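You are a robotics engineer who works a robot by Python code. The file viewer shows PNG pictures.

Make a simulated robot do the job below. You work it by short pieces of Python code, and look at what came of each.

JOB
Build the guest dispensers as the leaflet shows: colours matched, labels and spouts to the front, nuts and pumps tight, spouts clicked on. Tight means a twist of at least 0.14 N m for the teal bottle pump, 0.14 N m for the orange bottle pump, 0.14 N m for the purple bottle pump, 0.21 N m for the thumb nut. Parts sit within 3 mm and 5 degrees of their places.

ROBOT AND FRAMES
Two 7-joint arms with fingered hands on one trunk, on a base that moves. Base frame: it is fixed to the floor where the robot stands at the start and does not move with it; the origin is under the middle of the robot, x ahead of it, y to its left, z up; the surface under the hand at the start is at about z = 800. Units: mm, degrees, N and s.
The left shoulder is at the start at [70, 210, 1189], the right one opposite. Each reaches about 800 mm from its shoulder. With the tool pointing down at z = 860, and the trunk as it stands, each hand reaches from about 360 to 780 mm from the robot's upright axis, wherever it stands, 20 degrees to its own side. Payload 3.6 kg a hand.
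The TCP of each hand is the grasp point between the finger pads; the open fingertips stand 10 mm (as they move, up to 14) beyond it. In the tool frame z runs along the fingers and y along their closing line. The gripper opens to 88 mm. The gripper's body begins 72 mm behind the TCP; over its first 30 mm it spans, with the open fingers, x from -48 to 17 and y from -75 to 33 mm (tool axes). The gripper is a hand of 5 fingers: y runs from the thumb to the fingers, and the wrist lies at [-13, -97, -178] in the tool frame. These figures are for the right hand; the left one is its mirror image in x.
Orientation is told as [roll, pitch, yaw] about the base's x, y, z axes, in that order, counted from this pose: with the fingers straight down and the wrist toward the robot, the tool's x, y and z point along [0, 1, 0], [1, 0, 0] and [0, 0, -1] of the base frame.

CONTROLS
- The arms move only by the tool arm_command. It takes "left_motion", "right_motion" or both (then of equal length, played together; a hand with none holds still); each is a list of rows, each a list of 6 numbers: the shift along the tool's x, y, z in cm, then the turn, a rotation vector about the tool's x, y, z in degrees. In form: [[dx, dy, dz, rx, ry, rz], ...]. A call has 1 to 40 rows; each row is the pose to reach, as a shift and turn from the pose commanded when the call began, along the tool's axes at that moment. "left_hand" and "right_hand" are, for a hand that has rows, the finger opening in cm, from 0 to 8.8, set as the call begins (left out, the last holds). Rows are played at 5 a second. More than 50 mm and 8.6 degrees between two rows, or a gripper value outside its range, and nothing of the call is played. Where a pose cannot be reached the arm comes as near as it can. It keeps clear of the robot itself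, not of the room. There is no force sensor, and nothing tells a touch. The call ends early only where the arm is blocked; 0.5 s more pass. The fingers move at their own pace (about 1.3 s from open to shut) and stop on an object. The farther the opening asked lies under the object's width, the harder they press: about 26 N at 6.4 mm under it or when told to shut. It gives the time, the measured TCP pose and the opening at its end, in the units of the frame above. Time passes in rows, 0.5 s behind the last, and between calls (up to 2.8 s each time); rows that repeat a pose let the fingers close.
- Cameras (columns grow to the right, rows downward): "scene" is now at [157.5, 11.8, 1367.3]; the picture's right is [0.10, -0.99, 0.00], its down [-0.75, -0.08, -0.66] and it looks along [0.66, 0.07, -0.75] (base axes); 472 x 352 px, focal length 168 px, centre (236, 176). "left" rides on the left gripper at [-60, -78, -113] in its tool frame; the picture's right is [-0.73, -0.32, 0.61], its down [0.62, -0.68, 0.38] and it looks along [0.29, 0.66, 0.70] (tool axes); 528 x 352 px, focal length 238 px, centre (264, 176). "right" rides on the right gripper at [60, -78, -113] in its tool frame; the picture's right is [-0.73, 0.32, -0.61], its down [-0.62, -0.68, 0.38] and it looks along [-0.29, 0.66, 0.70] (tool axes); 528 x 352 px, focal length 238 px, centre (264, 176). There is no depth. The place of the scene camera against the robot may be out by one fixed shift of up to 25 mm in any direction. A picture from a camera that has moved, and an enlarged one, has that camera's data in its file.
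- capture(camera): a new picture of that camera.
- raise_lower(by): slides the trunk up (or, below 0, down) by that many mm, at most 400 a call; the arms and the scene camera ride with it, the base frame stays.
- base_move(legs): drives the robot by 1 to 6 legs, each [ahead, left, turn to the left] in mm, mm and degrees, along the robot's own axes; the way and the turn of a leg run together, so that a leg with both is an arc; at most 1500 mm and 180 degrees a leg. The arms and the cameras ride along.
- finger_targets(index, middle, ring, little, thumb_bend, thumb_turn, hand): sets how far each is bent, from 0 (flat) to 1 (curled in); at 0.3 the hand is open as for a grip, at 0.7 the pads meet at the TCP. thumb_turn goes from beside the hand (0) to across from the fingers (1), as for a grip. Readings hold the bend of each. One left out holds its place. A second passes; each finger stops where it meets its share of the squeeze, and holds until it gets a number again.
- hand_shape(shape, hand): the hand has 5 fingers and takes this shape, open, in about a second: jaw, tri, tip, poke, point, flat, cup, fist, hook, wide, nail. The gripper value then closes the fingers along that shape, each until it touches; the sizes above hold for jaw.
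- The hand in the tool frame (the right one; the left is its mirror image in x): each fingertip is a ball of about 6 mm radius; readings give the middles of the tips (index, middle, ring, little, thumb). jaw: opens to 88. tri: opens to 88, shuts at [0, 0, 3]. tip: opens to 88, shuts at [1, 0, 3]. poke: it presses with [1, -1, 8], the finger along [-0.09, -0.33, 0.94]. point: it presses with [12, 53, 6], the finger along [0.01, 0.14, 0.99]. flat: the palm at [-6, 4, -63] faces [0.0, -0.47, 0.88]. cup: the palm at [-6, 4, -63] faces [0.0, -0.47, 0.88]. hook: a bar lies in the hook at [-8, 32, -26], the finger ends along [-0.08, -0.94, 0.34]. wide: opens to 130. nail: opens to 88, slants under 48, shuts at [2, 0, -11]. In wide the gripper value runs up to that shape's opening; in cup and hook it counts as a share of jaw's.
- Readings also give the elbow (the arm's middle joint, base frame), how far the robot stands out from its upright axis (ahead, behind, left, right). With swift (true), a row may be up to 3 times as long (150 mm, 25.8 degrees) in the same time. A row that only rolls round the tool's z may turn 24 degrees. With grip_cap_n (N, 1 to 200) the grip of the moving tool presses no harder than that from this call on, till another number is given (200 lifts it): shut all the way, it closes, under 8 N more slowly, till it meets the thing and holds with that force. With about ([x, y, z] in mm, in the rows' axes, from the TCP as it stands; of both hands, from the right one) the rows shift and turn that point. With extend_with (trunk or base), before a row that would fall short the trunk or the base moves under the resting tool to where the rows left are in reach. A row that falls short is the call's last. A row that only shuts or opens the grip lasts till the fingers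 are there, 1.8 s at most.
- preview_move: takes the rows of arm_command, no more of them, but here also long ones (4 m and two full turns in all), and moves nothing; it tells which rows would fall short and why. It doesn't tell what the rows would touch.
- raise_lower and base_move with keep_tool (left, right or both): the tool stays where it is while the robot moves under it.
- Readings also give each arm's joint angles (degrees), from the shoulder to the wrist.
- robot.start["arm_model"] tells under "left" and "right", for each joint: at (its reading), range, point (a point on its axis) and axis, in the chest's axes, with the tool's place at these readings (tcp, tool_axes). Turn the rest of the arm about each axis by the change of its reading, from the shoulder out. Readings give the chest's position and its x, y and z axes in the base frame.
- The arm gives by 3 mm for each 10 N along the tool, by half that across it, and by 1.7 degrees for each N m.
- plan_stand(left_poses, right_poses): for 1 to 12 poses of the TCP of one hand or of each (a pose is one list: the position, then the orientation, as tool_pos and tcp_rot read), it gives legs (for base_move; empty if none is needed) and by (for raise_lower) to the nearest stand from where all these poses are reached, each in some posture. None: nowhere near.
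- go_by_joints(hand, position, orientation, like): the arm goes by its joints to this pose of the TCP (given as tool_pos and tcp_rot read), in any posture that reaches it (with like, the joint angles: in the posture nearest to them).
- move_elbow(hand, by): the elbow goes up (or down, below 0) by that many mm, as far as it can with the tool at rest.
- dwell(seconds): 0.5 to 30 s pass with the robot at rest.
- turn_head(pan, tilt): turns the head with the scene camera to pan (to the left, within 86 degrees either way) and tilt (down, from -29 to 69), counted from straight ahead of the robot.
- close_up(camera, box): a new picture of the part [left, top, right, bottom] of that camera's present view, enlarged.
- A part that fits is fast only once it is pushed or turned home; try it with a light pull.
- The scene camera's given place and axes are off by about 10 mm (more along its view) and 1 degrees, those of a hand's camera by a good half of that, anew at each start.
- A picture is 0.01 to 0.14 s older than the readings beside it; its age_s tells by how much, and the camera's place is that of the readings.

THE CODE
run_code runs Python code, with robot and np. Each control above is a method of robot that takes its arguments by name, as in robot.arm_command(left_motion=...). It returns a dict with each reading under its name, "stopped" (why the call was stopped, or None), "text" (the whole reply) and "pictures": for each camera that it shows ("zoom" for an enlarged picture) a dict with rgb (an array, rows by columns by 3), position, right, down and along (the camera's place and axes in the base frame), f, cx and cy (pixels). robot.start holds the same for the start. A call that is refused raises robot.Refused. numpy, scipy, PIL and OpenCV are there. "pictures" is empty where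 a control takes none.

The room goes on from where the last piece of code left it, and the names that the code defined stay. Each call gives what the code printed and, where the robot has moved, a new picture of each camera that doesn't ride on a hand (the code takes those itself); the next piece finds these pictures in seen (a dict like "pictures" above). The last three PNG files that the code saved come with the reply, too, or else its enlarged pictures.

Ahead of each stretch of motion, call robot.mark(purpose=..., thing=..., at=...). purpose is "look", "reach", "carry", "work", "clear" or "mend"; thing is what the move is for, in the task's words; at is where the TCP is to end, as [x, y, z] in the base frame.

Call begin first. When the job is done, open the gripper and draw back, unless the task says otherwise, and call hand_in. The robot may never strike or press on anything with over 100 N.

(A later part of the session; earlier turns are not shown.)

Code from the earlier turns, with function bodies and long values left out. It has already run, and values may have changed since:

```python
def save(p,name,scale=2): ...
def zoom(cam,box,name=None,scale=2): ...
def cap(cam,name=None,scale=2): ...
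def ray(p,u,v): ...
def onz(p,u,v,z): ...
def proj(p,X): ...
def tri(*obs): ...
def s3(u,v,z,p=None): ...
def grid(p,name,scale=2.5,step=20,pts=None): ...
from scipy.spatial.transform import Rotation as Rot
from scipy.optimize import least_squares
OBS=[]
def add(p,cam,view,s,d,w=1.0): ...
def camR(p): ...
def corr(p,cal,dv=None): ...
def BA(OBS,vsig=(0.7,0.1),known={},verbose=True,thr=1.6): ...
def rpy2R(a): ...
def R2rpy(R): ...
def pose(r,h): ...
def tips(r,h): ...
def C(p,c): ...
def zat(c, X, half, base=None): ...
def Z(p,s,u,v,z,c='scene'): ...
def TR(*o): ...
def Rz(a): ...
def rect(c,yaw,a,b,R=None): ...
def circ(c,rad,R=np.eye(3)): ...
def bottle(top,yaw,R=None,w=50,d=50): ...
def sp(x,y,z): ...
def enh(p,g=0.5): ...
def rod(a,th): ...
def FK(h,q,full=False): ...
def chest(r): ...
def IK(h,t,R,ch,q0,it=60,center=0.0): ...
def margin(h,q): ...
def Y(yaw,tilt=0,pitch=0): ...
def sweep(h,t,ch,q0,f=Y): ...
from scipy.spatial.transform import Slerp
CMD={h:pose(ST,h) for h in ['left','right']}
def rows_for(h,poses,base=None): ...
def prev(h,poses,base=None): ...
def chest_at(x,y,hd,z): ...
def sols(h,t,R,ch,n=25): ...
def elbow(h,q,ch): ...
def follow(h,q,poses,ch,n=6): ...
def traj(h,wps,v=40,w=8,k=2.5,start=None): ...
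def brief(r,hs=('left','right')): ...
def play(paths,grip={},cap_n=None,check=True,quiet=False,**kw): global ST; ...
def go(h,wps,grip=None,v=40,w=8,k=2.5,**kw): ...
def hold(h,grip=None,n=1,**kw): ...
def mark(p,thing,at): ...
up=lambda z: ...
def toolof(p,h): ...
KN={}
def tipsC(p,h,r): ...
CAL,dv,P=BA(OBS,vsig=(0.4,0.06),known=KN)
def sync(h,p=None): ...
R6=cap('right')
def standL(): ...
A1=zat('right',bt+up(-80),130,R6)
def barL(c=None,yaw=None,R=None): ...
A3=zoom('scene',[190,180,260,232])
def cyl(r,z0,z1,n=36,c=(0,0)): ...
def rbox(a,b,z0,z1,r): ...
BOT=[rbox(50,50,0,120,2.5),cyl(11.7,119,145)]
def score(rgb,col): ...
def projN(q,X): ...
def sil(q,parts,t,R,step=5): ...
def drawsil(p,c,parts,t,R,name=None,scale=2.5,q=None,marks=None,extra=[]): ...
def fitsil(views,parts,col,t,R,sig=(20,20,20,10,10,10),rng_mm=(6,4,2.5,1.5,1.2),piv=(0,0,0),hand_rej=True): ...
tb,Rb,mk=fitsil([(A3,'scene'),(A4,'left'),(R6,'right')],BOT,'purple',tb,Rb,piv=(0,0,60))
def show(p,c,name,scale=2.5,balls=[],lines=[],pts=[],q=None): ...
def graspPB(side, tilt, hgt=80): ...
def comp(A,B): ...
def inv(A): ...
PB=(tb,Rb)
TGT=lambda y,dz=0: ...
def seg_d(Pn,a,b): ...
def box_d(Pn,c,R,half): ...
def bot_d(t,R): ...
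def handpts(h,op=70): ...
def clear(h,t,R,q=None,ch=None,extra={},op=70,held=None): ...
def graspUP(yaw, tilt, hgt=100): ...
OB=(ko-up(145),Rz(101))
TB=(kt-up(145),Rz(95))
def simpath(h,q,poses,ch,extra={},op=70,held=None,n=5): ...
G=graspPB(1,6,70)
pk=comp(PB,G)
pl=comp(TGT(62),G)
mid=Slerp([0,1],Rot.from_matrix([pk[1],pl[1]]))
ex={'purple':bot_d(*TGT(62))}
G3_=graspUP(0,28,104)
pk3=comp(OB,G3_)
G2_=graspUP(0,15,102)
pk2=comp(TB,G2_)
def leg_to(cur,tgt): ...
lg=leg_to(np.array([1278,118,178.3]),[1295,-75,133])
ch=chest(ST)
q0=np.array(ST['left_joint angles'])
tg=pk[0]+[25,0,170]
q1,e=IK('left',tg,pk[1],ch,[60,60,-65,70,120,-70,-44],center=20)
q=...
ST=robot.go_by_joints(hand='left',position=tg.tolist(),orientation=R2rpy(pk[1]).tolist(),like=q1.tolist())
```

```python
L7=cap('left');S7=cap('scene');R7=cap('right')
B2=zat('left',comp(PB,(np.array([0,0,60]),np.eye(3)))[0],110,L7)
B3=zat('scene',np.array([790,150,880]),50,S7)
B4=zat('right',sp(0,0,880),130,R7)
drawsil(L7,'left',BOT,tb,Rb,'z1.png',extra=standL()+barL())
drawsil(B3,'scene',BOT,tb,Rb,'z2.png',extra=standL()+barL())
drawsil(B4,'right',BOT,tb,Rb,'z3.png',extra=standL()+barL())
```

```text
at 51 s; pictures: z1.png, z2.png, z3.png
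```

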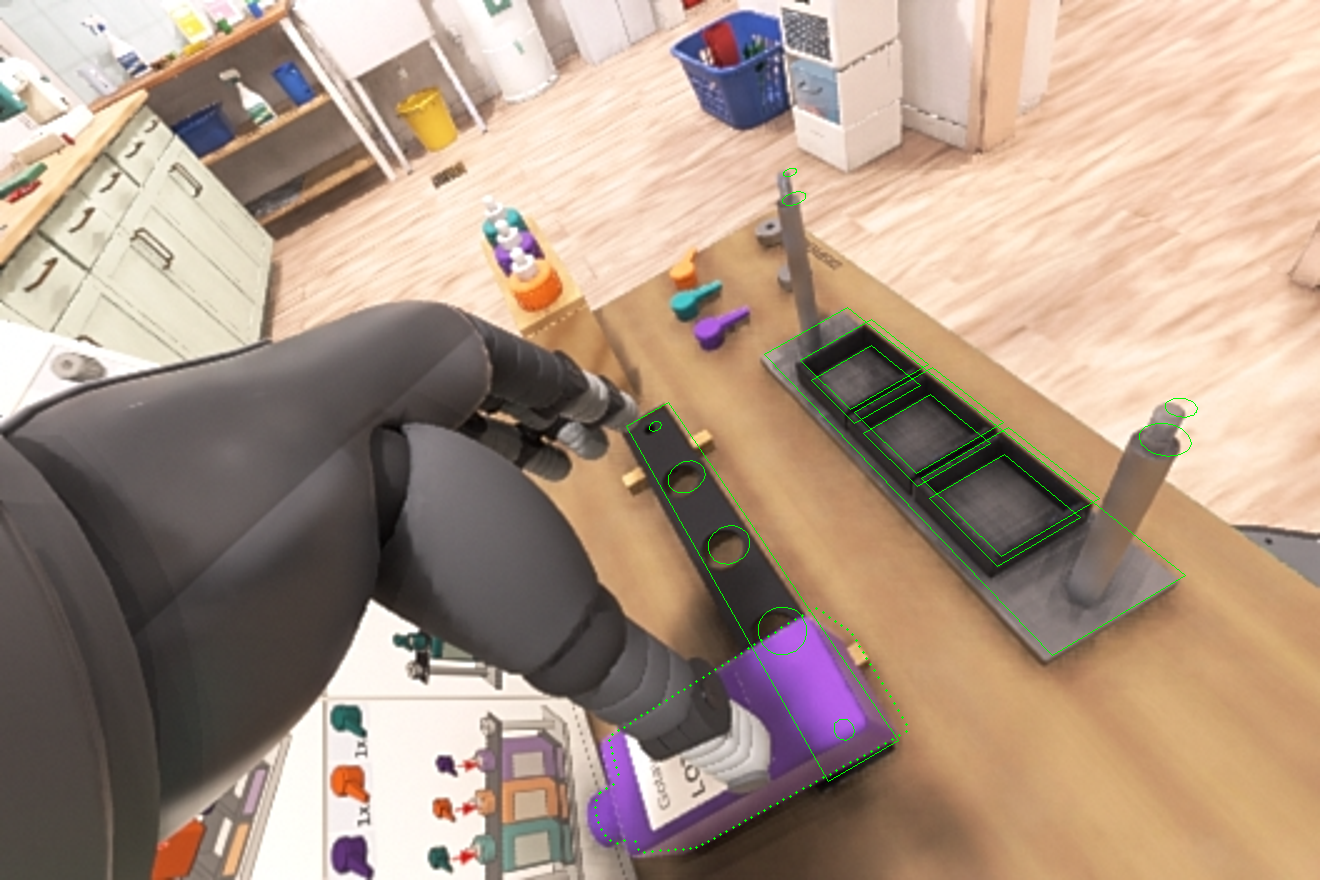

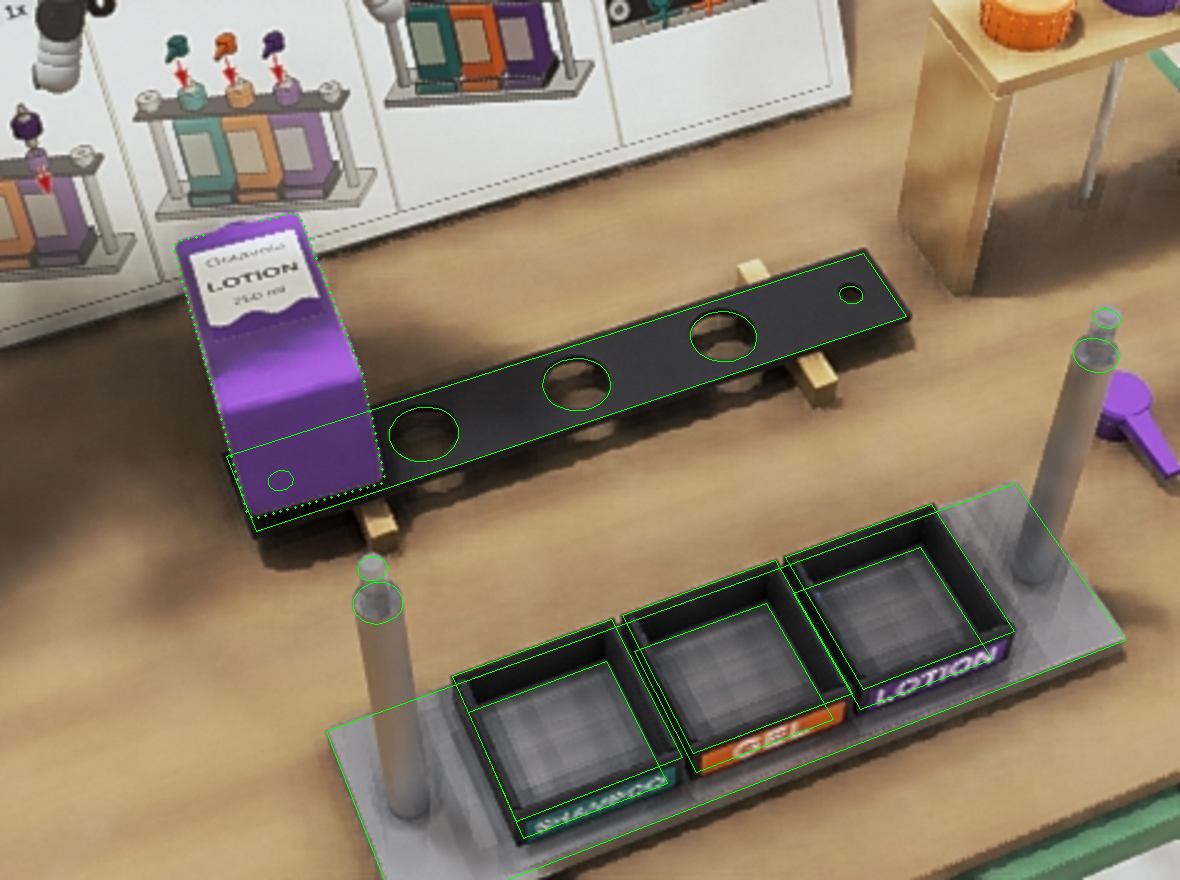

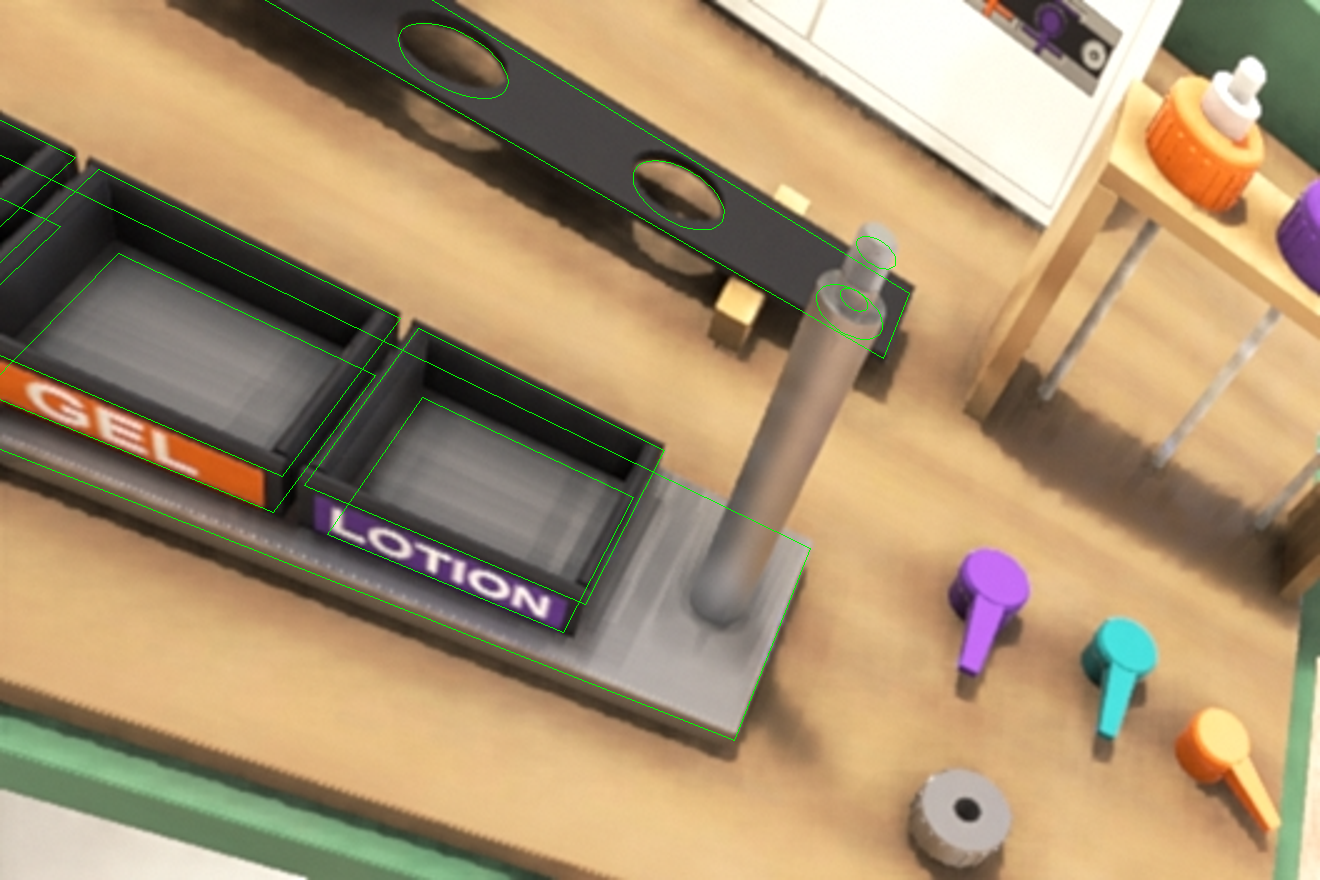

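```python
add(L7,'left','l7',2.5,dict(PL=(1169,411),PR=(786,174),hR=(651,428),h3=(683,478),h2=(725,546),cBL=(1044,659),cFL=(1179,576),cBR=(762,360),nB=(767,228),sp=(707,327),st=(682,301),so=(681,269)))
add(B4,'right','r7',2.5,dict(PR=(878,238),nA=(967,809),sp=(994,577),st=(1126,646),so=(1220,738),h2=(452,54),h3=(678,188),cFR=(738,738),cBR=(809,541)),w=0.7)
add(A1,'right','r6',2.5,dict(nA=(972,590),nB=(1161,623),cFR=(762,646),cBR=(727,345)),w=0.7)
add(R6,'right','r6',2.5,dict(h1=(98,296),h2=(283,329),h3=(423,353),hR=(522,371)))
add(B3,'scene','v7',2.5,dict(PL=(372,567),PR=(1108,317),hR=(851,295),h3=(723,336),h2=(576,385),cBL=(326,731),cFR=(1125,638),cBR=(1018,484)))
def BA(OBS,known={},verbose=True,thr=1.6):
    names=sorted({o[3] for o in OBS if o[3] not in known}); views=sorted({o[2] for o in OBS}); cams=['scene','left','right']
    X0=[tri(*[(corr(o[0],CAL[o[1]]),o[4],o[5]) for o in OBS if o[3]==n])[0] for n in names]
    x0=np.r_[np.concatenate([CAL[c] for c in cams]),np.zeros(6*len(views)),np.ravel(X0)]; N=21
    def un(x):
        return {'scene':x[:9],'left':x[9:15],'right':x[15:21]},{v:x[N+6*i:N+6+6*i] for i,v in enumerate(views)},{**known,**{n:x[N+6*len(views)+3*i:][:3] for i,n in enumerate(names)}}
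    groups={}
    for o in OBS: groups.setdefault((id(o[0]),o[2]),[]).append(o)
    order=[o for g in groups.values() for o in g]
    def res(x):
        cal,dv,P=un(x); out=[]
        for g in groups.values():
            q=corr(g[0][0],cal[g[0][1]],dv[g[0][2]]); e=(projN(q,np.array([P[o[3]] for o in g]))-np.array([o[4:6] for o in g]))*np.array([o[6] for o in g])[:,None]/0.7
            out.append((e/((1+(e**2).sum(1)/4)**0.25)[:,None]).ravel())
        for c in cams: out.append(cal[c]/([8,8,12,1,1,1,12,12,12] if c=='scene' else [5,5,7,.7,.7,.7]))
        for v in views: out.append(dv[v]/([.4]*3+[.06]*3 if v[0]=='v' else [.7]*3+[.12]*3))
        return np.concatenate(out)
    s=least_squares(res,x0); cal,dv,P=un(s.x); rr=res(s.x)[:2*len(OBS)].reshape(-1,2)*0.7
    if verbose:
        print('rms',np.sqrt((rr**2).mean()),'cost',s.cost)
        for o,e in zip(order,rr):
            if np.hypot(*e)>thr: print('  out',o[2],o[3],e)
        sd=np.sqrt(np.diag(np.linalg.inv(s.jac.T@s.jac)))
        for c in cams: print(c,np.round(cal[c],2).tolist())
        print('sd',np.round(sd[:21],2).tolist(), sd[-3:])
        for v in views: print(v,np.round(dv[v],2).tolist())
    return cal,dv,P
CAL,dv,P=BA(OBS,known=KN)
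for n in P: print(n,P[n],end='; ')
```

```text
rms 0.34984062314382663 cost 45.604541060258256
scene [1.49, -0.02, 8.87, 0.28, 0.46, 0.42, 19.63, -3.58, -4.5]
left [1.65, 2.1, -6.71, 0.48, -0.58, 0.4]
right [1.04, 4.1, -1.89, 0.22, -0.35, -0.48]
sd [1.14, 3.97, 4.29, 0.07, 0.08, 0.08, 0.73, 0.64, 5.8, 1.5, 1.41, 1.13, 0.16, 0.17, 0.16, 0.85, 0.81, 0.89, 0.14, 0.12, 0.11] [0.9 0.9 1. ]
l0 [0.06, -0.21, 0.05, -0.02, -0.02, -0.03]
l3 [-0.11, -0.29, -0.01, -0.04, 0.0, 0.06]
l4 [-0.04, -0.43, -0.12, -0.11, 0.01, 0.04]
l7 [0.45, -0.3, 0.27, 0.01, -0.11, -0.08]
r0 [-0.1, -0.06, 0.15, 0.02, -0.0, 0.02]
r3 [-0.39, -0.24, -0.01, -0.06, 0.09, 0.02]
r4 [0.08, -0.1, 0.21, 0.04, -0.02, 0.04]
r6 [0.29, -0.1, -0.0, -0.0, -0.05, -0.04]
r7 [0.17, 0.23, -0.35, 0.05, -0.03, -0.03]
v0 [0.02, 0.01, 0.17, -0.01, -0.02, -0.0]
v2 [-0.0, -0.01, 0.03, -0.01, -0.01, 0.0]
v3 [-0.05, 0.05, -0.19, 0.01, -0.01, 0.01]
v4 [0.03, -0.06, 0.01, -0.01, -0.01, 0.01]
v7 [0.02, -0.0, -0.02, -0.01, -0.01, -0.02]
i4 [778.2 -24.2 988.3]; m4 [766.8 -16.6 988.6]; PL [869.5  56.6 961.5]; PR [863.3 292.4 961.4]; bFR [942.3 496.7 811. ]; cBL [832.8  38.9 823.9]; cBR [825.6 307.6 823.2]; cFL [908.6  41.7 823.4]; cFR [900.6 310.2 823. ]; h1 [728.7 108.7 830.6]; h2 [727.1 170.5 830.3]; h3 [725.2 232.5 830.3]; hL [730.1  52.6 830.8]; hR [723.6 288.7 830.9]; ko [ 438.2 -134.1  955.5]; kp [791.7   4.7 956.2]; kt [ 611.8 -202.2  943.6]; nA [896.  375.7 828.2]; nB [913.9 449.6 827.9]; rBL [677.3 334.3 927.4]; rBR [673.7 483.5 927.6]; rFL [727.1 335.8 927.6]; rFR [722.6 485.  927.9]; so [822.5 455.7 827.7]; sp [806.2 362.9 827.7]; st [804.6 413.1 827.2]; uo [701.6 359.3 966. ]; up [700.  409.4 965.7]; ut [698.5 459.4 965.7];
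at 51 s; pictures: none, as the robot has not moved
```

```python
SC=(P['PL']+P['PR'])/2; SC[2]=0; SY=1.55
tb,Rb,mk=fitsil([(A3,'scene'),(B3,'scene'),(B2,'left')],BOT,'purple',tb,Rb,piv=(0,0,60)); print(tb,Rb[:,2])
PB=(tb,Rb); G=graspPB(1,6,70); pk=comp(PB,G); print(pk[0],sync('left',L7))
go('left',[(pk[0]+[5,0,45],pk[1],35),(pk[0],pk[1],15)],grip=72)
print(ST['left_fingertips'])
L8=cap('left'); drawsil(L8,'left',BOT,tb,Rb,'z1.png')
B5=zat('scene',pk[0],35); show(B5,'scene','z2.png',balls=[(x,6) for x in tips(ST,'left')])
```

```text
fit n [98, 63, 129] inl 0.84 x [-3.8 -0.2 -3.4 -0.1  0.5 -0. ] sd [0.18, 0.1, 0.33, 0.28, 0.34, 0.15]
[746.2  61.3 865.4] [-1.   0.1 -0.3]
[678.7  65.3 847.4] [-1.4  2.1 -1.6]
t=53.4 stopped=None
 left: [678.7  61.4 847.8] rpy [-21.2, -1.1, 86.5] err [ 0.  -3.9  0.4] [0.12, -0.24, -0.44] w=70.0 q=[50, 50, -66, 48, 123, -66, -64]
 left joints allow a turn about the tool's z of: [10.0, -160.0]
[[-5.6, 42.6, 3.2], [9.0, 42.3, 2.9], [23.2, 42.2, 0.3], [35.9, 42.9, -12.7], [-0.5, -41.6, 2.2]]
at 53 s; pictures: scene, z1.png, z2.png
```

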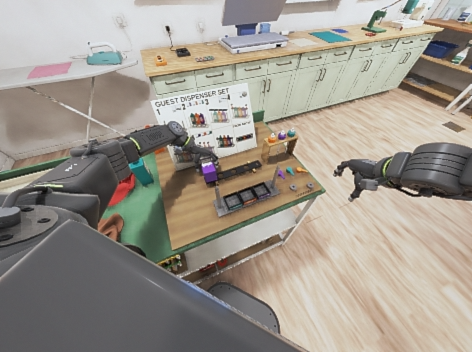

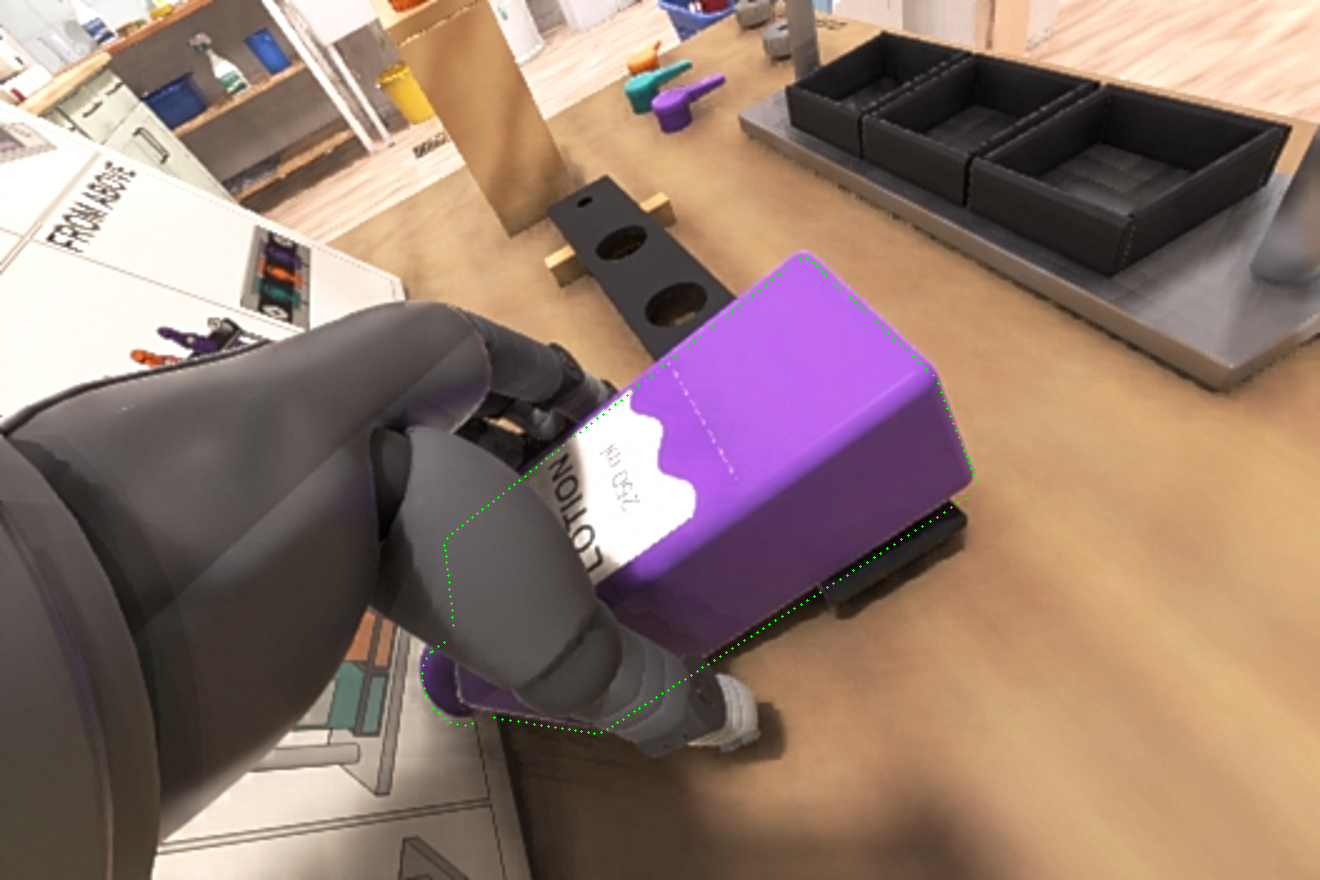

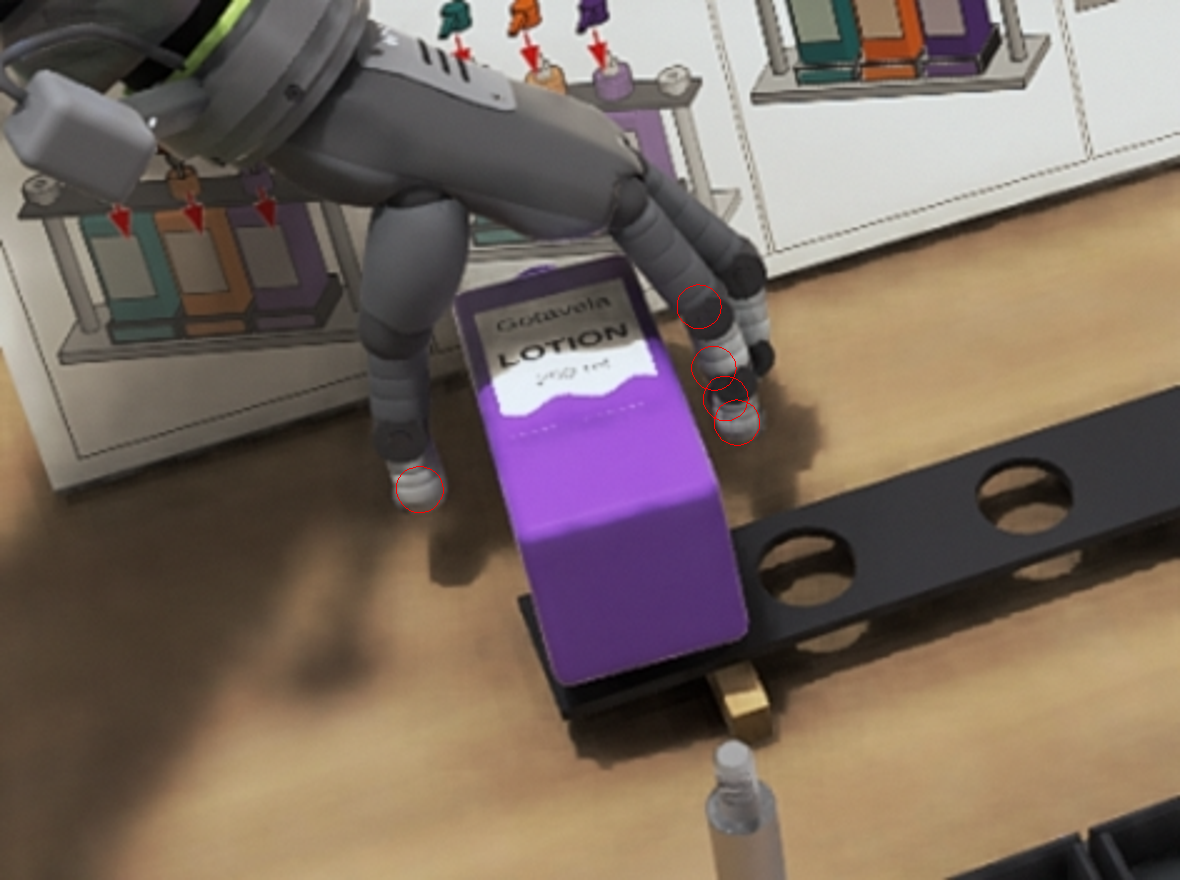

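```python
t,R=toolof(L8,'left'); print(R.T@(t-pose(ST,'left')[0]))
def sync(h,p=None):
    p=p or cap(h); t,R=toolof(p,h); t2,R2=pose(ST,h); t=(t+t2)/2; R=Rot.from_matrix([R,R2]).mean().as_matrix(); d=t-CMD[h][0]; CMD[h]=(t,R); return d
sync('left',L8)
play({'left':[pk]*5},{'left':0})
print(ST['left_fingertips'])
go('left',[(pk[0]+[3,0,15],pk[1])],v=8,k=1.5)
print(ST['left_fingertips'])
L9=cap('left'); B5=zat('scene',pk[0],35)
t1,R1,mk=fitsil([(L9,'left'),(B5,'scene')],BOT,'purple',tb+[3,0,15],Rb,piv=(0,0,60))
drawsil(L9,'left',BOT,t1,R1,'z1.png',marks=mk[0]);drawsil(B5,'scene',BOT,t1,R1,'z2.png',marks=mk[1])
```

```text
[1.7 3.2 0.7]
t=54.9 stopped=None
 left: [679.5  65.4 846.4] rpy [-20.6, -0.6, 86.9] err [ 0.8  0.1 -1. ] [-0.35, 0.38, -0.03] w=42.7 q=[50, 50, -66, 50, 122, -64, -63]
 left joints allow a turn about the tool's z of: [10.0, -150.0]
[[-4.6, 29.0, 2.7], [9.2, 29.2, 3.5], [22.9, 27.4, -0.1], [35.6, 26.9, -10.1], [-2.2, -28.3, 1.7]]
t=56.4 stopped=None
 left: [683.8  66.1 863.5] rpy [-20.6, -0.6, 86.9] err [2.1 0.8 1.1] [-0.35, 0.38, -0.03] w=38.0 q=[51, 53, -66, 56, 121, -63, -59]
 left joints allow a turn about the tool's z of: [20.0, -150.0]
[[-5.1, 29.0, 2.6], [10.5, 28.5, 3.5], [24.4, 27.8, 0.4], [35.5, 26.3, -10.1], [-2.4, -27.7, 2.3]]
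fit n [95, 71] inl 0.91 x [ 2.9  3.1  3.2 -0.9  0.3  5. ] sd [0.23, 0.18, 0.28, 0.5, 0.29, 0.26]
at 56 s; pictures: scene, z1.png, z2.png
```

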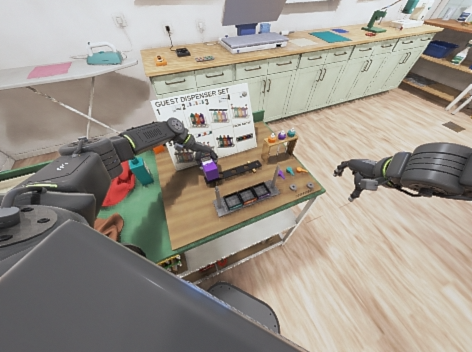

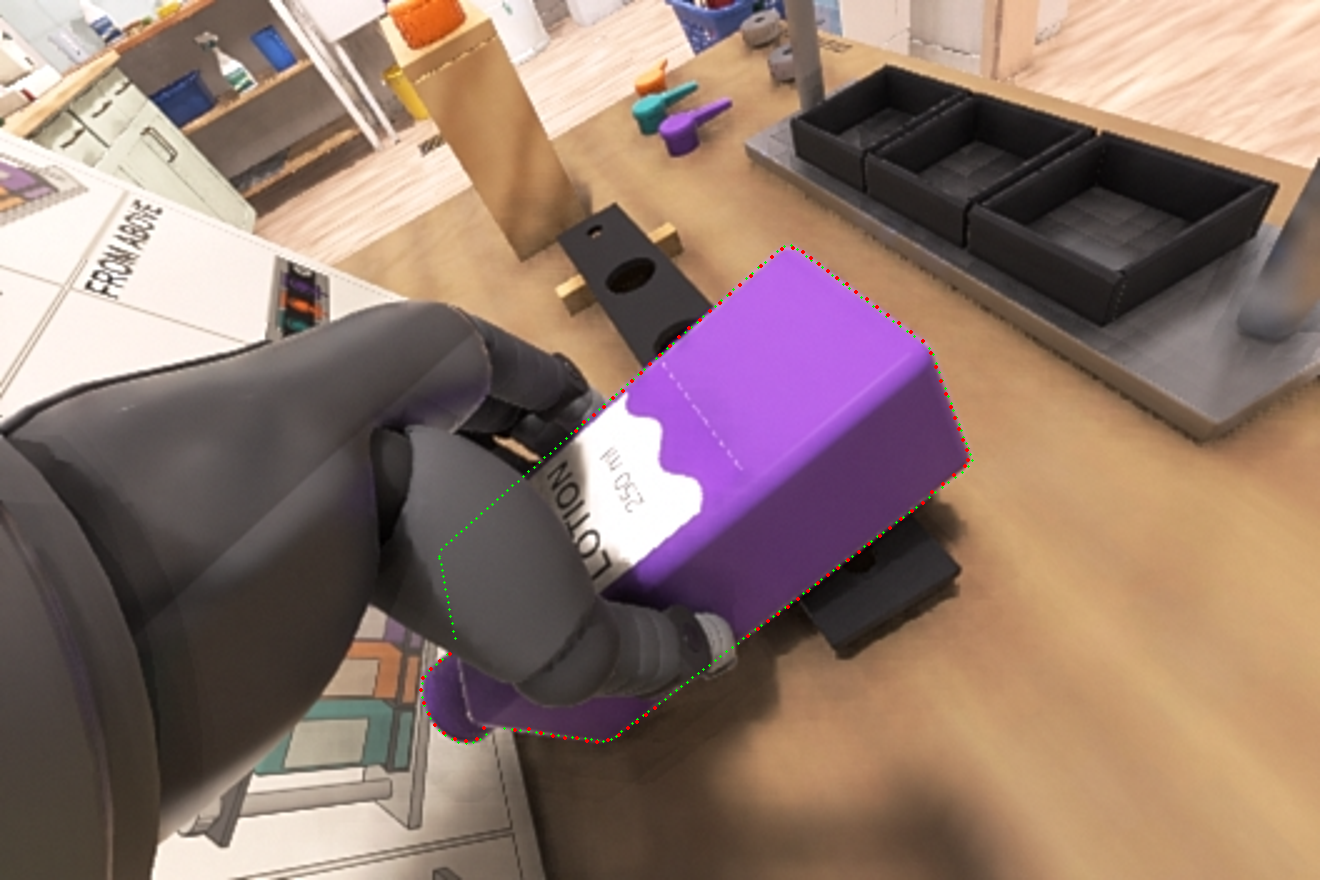

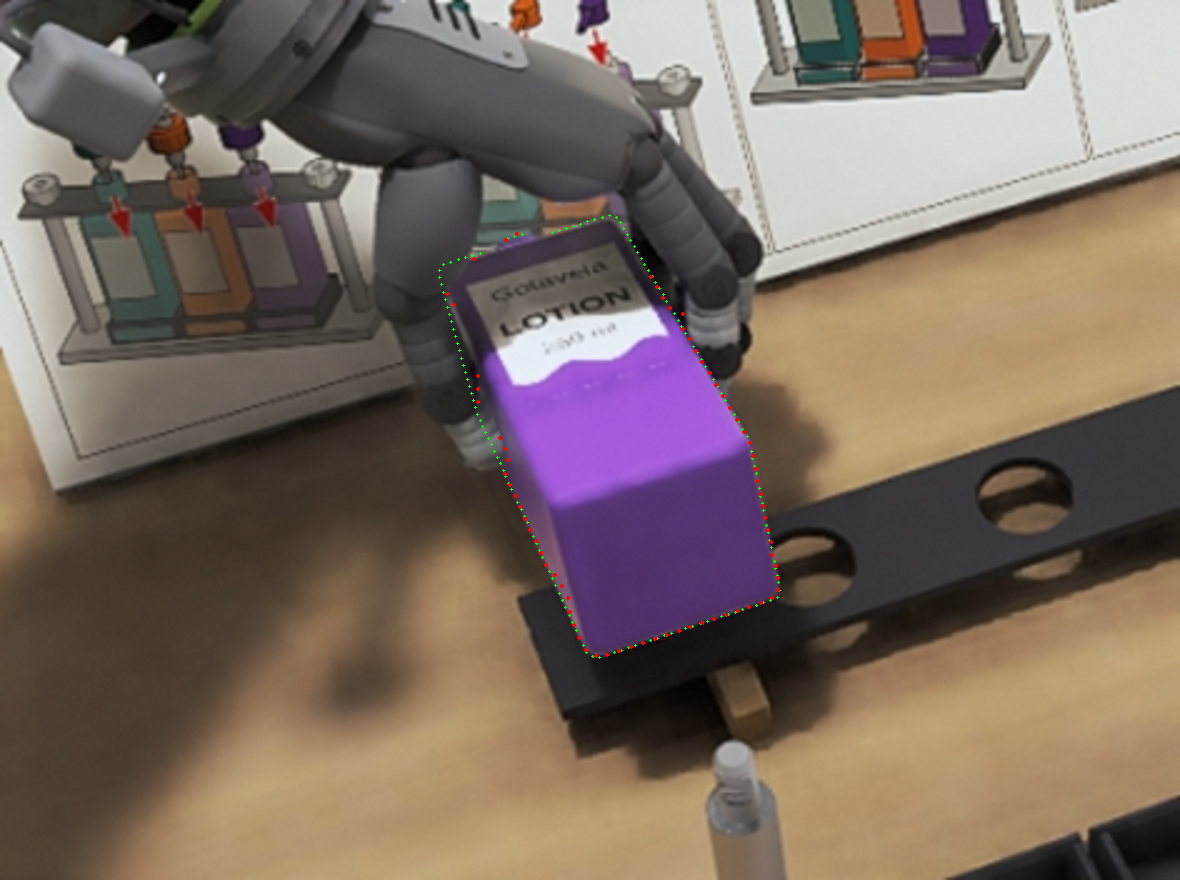

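```python
def inhand(h,parts,col,H,piv=(0,0,60),name=None,half=None,**kw):
    p=cap(h); T=toolof(p,h); t,R=comp(T,H)
    t,R,mk=fitsil([(p,h)],parts,col,t,R,piv=piv,**kw); H2=comp(inv(T),(t,R))
    if name: drawsil(p,h,parts,t,R,name,marks=mk[0])
    print('in hand',comp(H2,(np.array(piv,float),np.eye(3)))[0],'turned',np.degrees(Rot.from_matrix(H2[1]@H[1].T).as_rotvec()))
    return H2
Hp=comp(inv(toolof(L9,'left')),(t1,R1)); Hp=inhand('left',BOT,'purple',Hp)
Gp=inv(Hp); pl=comp(TGT(62),Gp); mid=Slerp([0,1],Rot.from_matrix([pk[1],pl[1]])); print(pl[0],R2rpy(pl[1]))
w1=[(pk[0]+[15,0,80],pk[1]),(np.array([770,140,990]),mid(0.55).as_matrix())]
w2=[(sp(-25,45,975),pl[1]),(comp(TGT(62,36),Gp)[0],pl[1],15)]
print(prev('left',traj('left',w1+w2)))
mark('carry','purple bottle',pl[0])
go('left',w1,v=30,w=7)
print(ST['left_fingertips'])
Hp2=inhand('left',BOT,'purple',Hp,name='z1.png')
```

```text
fit n [95] inl 0.98 x [ 0.2  0.4 -0.2 -1.6  0.3 -0.1] sd [0.27, 0.4, 0.42, 1.36, 0.48, 0.45]
in hand [-12.7   1.6  -0.6] turned [ 1.5  0.2 -0.4]
[862.8 236.  896.2] [83.7  5.2 90.5]
every row is in reach
left fingertips at the last pose, as now bent (base frame): [[861.0, 265.0, 926.0], [860.0, 266.0, 940.0], [861.0, 267.0, 954.0], [870.0, 266.0, 967.0], [862.0, 209.0, 933.0]]
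t=59.5 stopped=None
 left: [773.  140.9 990.7] rpy [36.4, 3.3, 87.7] err [3.  0.9 0.7] [0.02, -0.07, 0.27] w=37.3 q=[60, 62, -76, 124, 29, -63, 13]
 left joints allow a turn about the tool's z of: [140.0, -30.0]
[[-5.1, 29.0, 2.6], [8.8, 27.4, 3.2], [24.4, 27.8, 0.4], [36.0, 27.3, -9.1], [0.6, -27.6, 2.3]]
fit n [96] inl 0.95 x [-1.6 -0.3 -0.1  0.5  0.5 -2.5] sd [0.31, 0.47, 0.45, 1.01, 0.53, 1.16]
in hand [-11.4   1.2   0.5] turned [-1.9  0.6  1.7]
at 59 s; pictures: scene, z1.png
```

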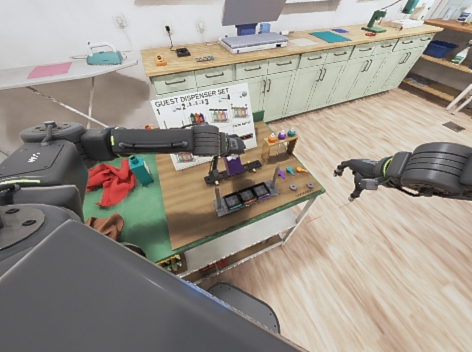

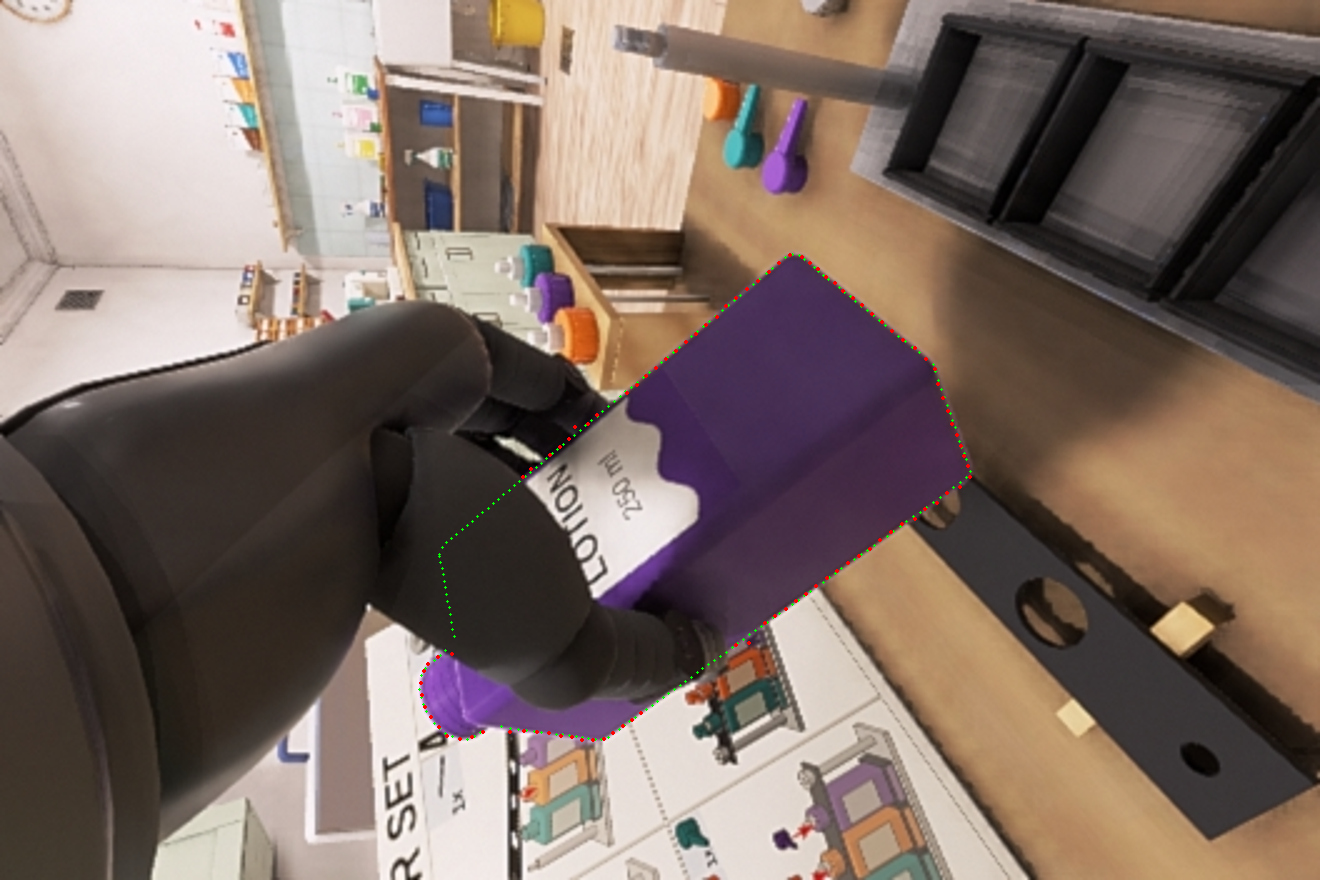

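```python
Hp=Hp2; Gp=inv(Hp); pl=comp(TGT(62),Gp); print(sync('left'))
go('left',[(sp(-25,45,975),pl[1]),(comp(TGT(62,36),Gp)[0],pl[1],15)],v=30,w=7)
def rel(t,R,y):
    T=comp(inv(TGT(y)),(t,R)); print('foot in pocket frame',T[0],'rot',np.degrees(Rot.from_matrix(T[1]).as_rotvec())); return T
L10=cap('left');R10=cap('right');S10=cap('scene')
t,R=comp(toolof(L10,'left'),Hp)
V=[(L10,'left'),(zat('right',sp(0,62,900),110,R10),'right'),(zat('scene',sp(0,62,900),35,S10),'scene')]
t1,R1,mk=fitsil(V,BOT,'purple',t,R,piv=(0,0,60)); rel(t1,R1,62)
for i,(p,c) in enumerate(V): drawsil(p,c,BOT,t1,R1,f'z{i+1}.png',marks=mk[i],extra=standL())
```

```text
[2.7 2.1 0.4]
t=63.1 stopped=None
 left: [862.8 235.6 932.3] rpy [83.5, 3.8, 92.7] err [-1.1 -0.3  1.3] [-0.12, 0.3, 0.11] w=37.2 q=[13, 14, -52, 101, -60, -67, -11]
 left joints allow a turn about the tool's z of: [50.0, -70.0]
fit n [89, 10, 90] inl 0.82 x [ 0.6 -1.  -0.5 -0.7 -0.5 -1.5] sd [0.3, 0.2, 0.22, 0.22, 0.3, 0.64]
foot in pocket frame [-1.4 -1.1 36. ] rot [-0.8 -0.1 -1.4]
at 63 s; pictures: scene, z1.png, z2.png, z3.png
```

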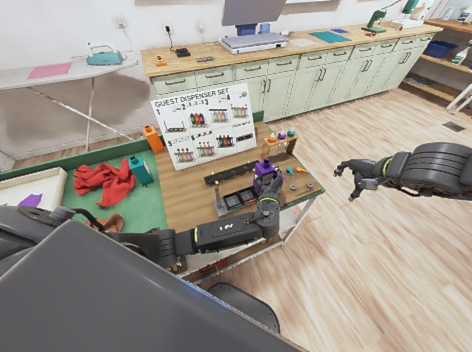

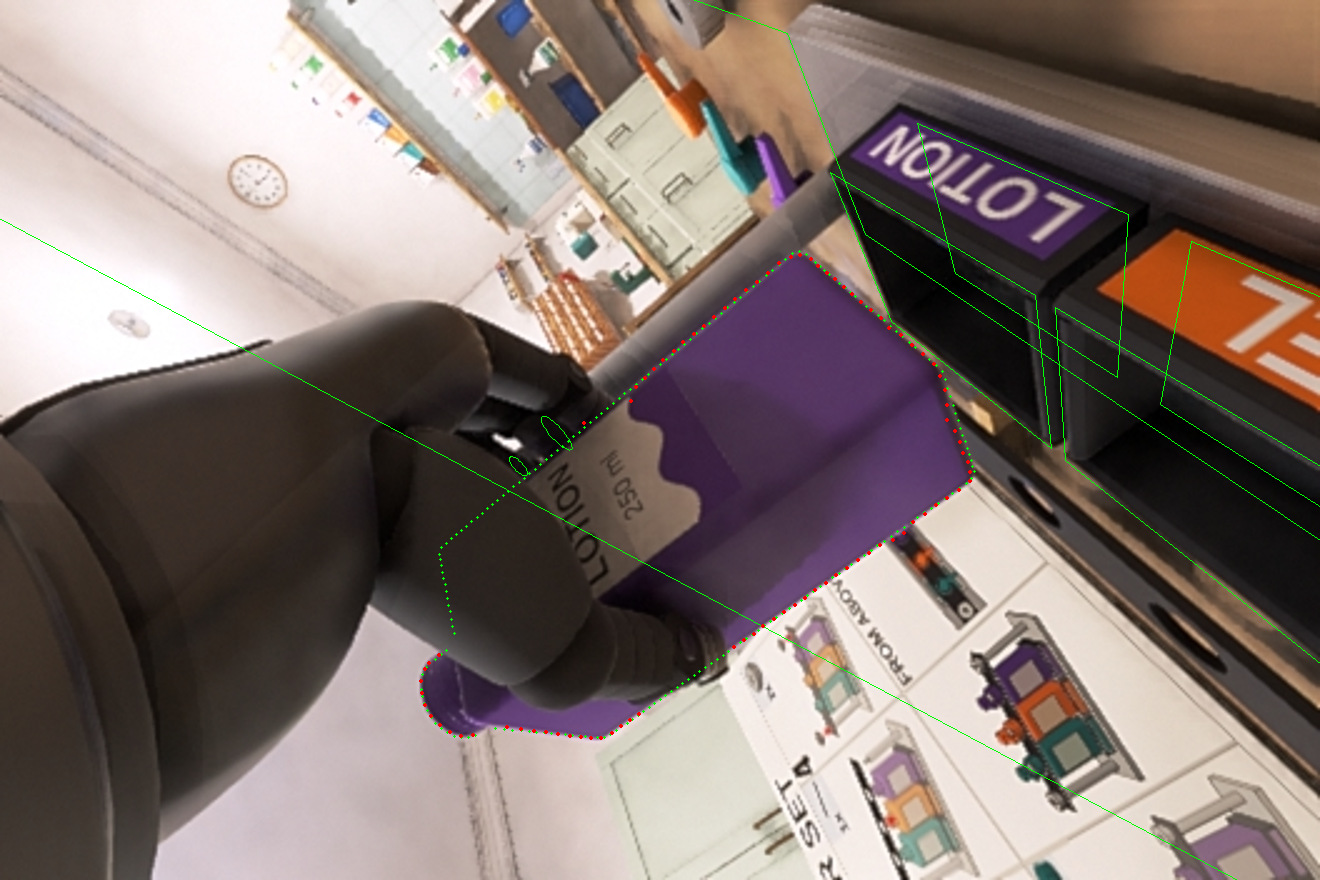

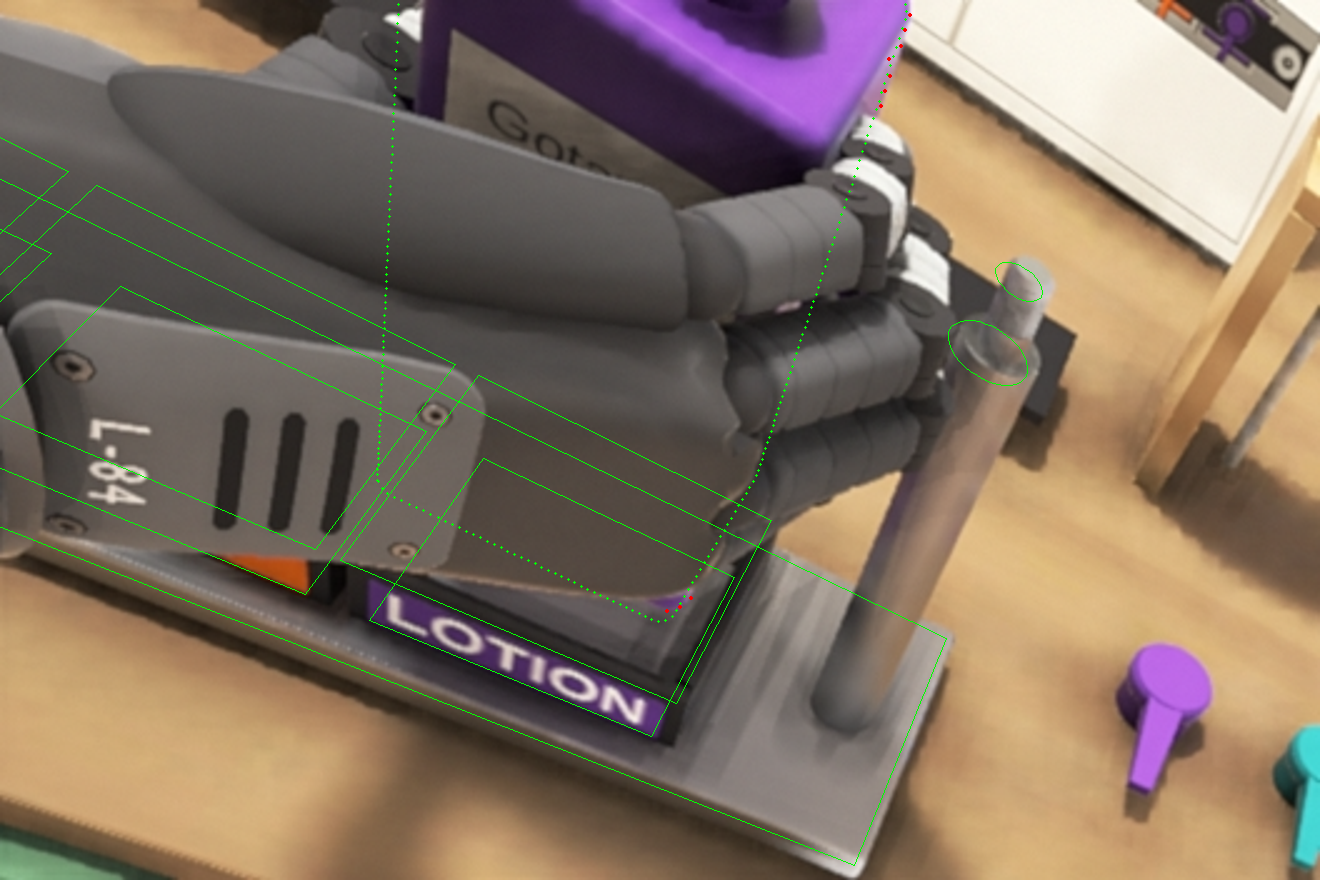

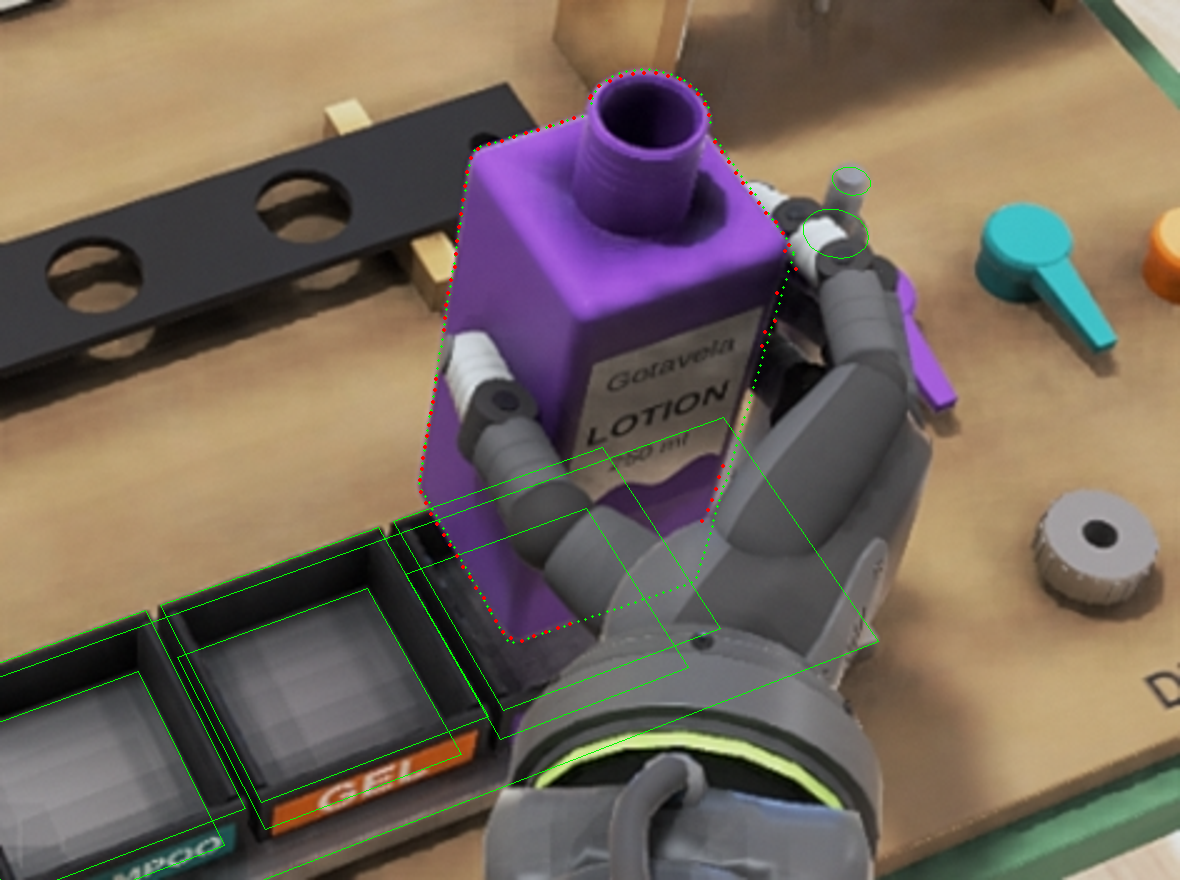

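```python
def moved(h,cur,tgt): return comp(tgt,comp(inv(cur),CMD[h]))
a=moved('left',(t1,R1),TGT(62,27)); b=moved('left',(t1,R1),TGT(62,0.5))
go('left',[(a[0],a[1],6),(b[0],b[1],7)],k=1.5)
def look_bottle(h,col,H,y,z=900):
    p=cap(h); t,R=comp(toolof(p,h),H)
    V=[(p,h),(zat('scene',sp(0,y,z),35),'scene')]
    t1,R1,mk=fitsil(V,BOT,col,t,R,piv=(0,0,60)); rel(t1,R1,y)
    for i,(p,c) in enumerate(V): drawsil(p,c,BOT,t1,R1,f'z{i+1}.png',marks=mk[i])
    return t1,R1
t1,R1=look_bottle('left','purple',Hp,62)
```

```text
t=65.0 stopped=None
 left: [863.8 233.9 897.6] rpy [83.8, 3.1, 93.6] err [-1.6 -2.2  2.1] [-0.28, 0.54, -0.39] w=37.1 q=[12, 13, -53, 94, -65, -66, -3]
 left joints allow a turn about the tool's z of: [60.0, -60.0]
fit n [68, 77] inl 0.64 x [-3.3  2.6 -0.6  2.7  2.8  1.2] sd [0.37, 0.3, 0.33, 0.35, 0.37, 1.12]
foot in pocket frame [-7.3  5.9  0.4] rot [3.4 3.3 2.1]
at 65 s; pictures: scene, z1.png, z2.png
```

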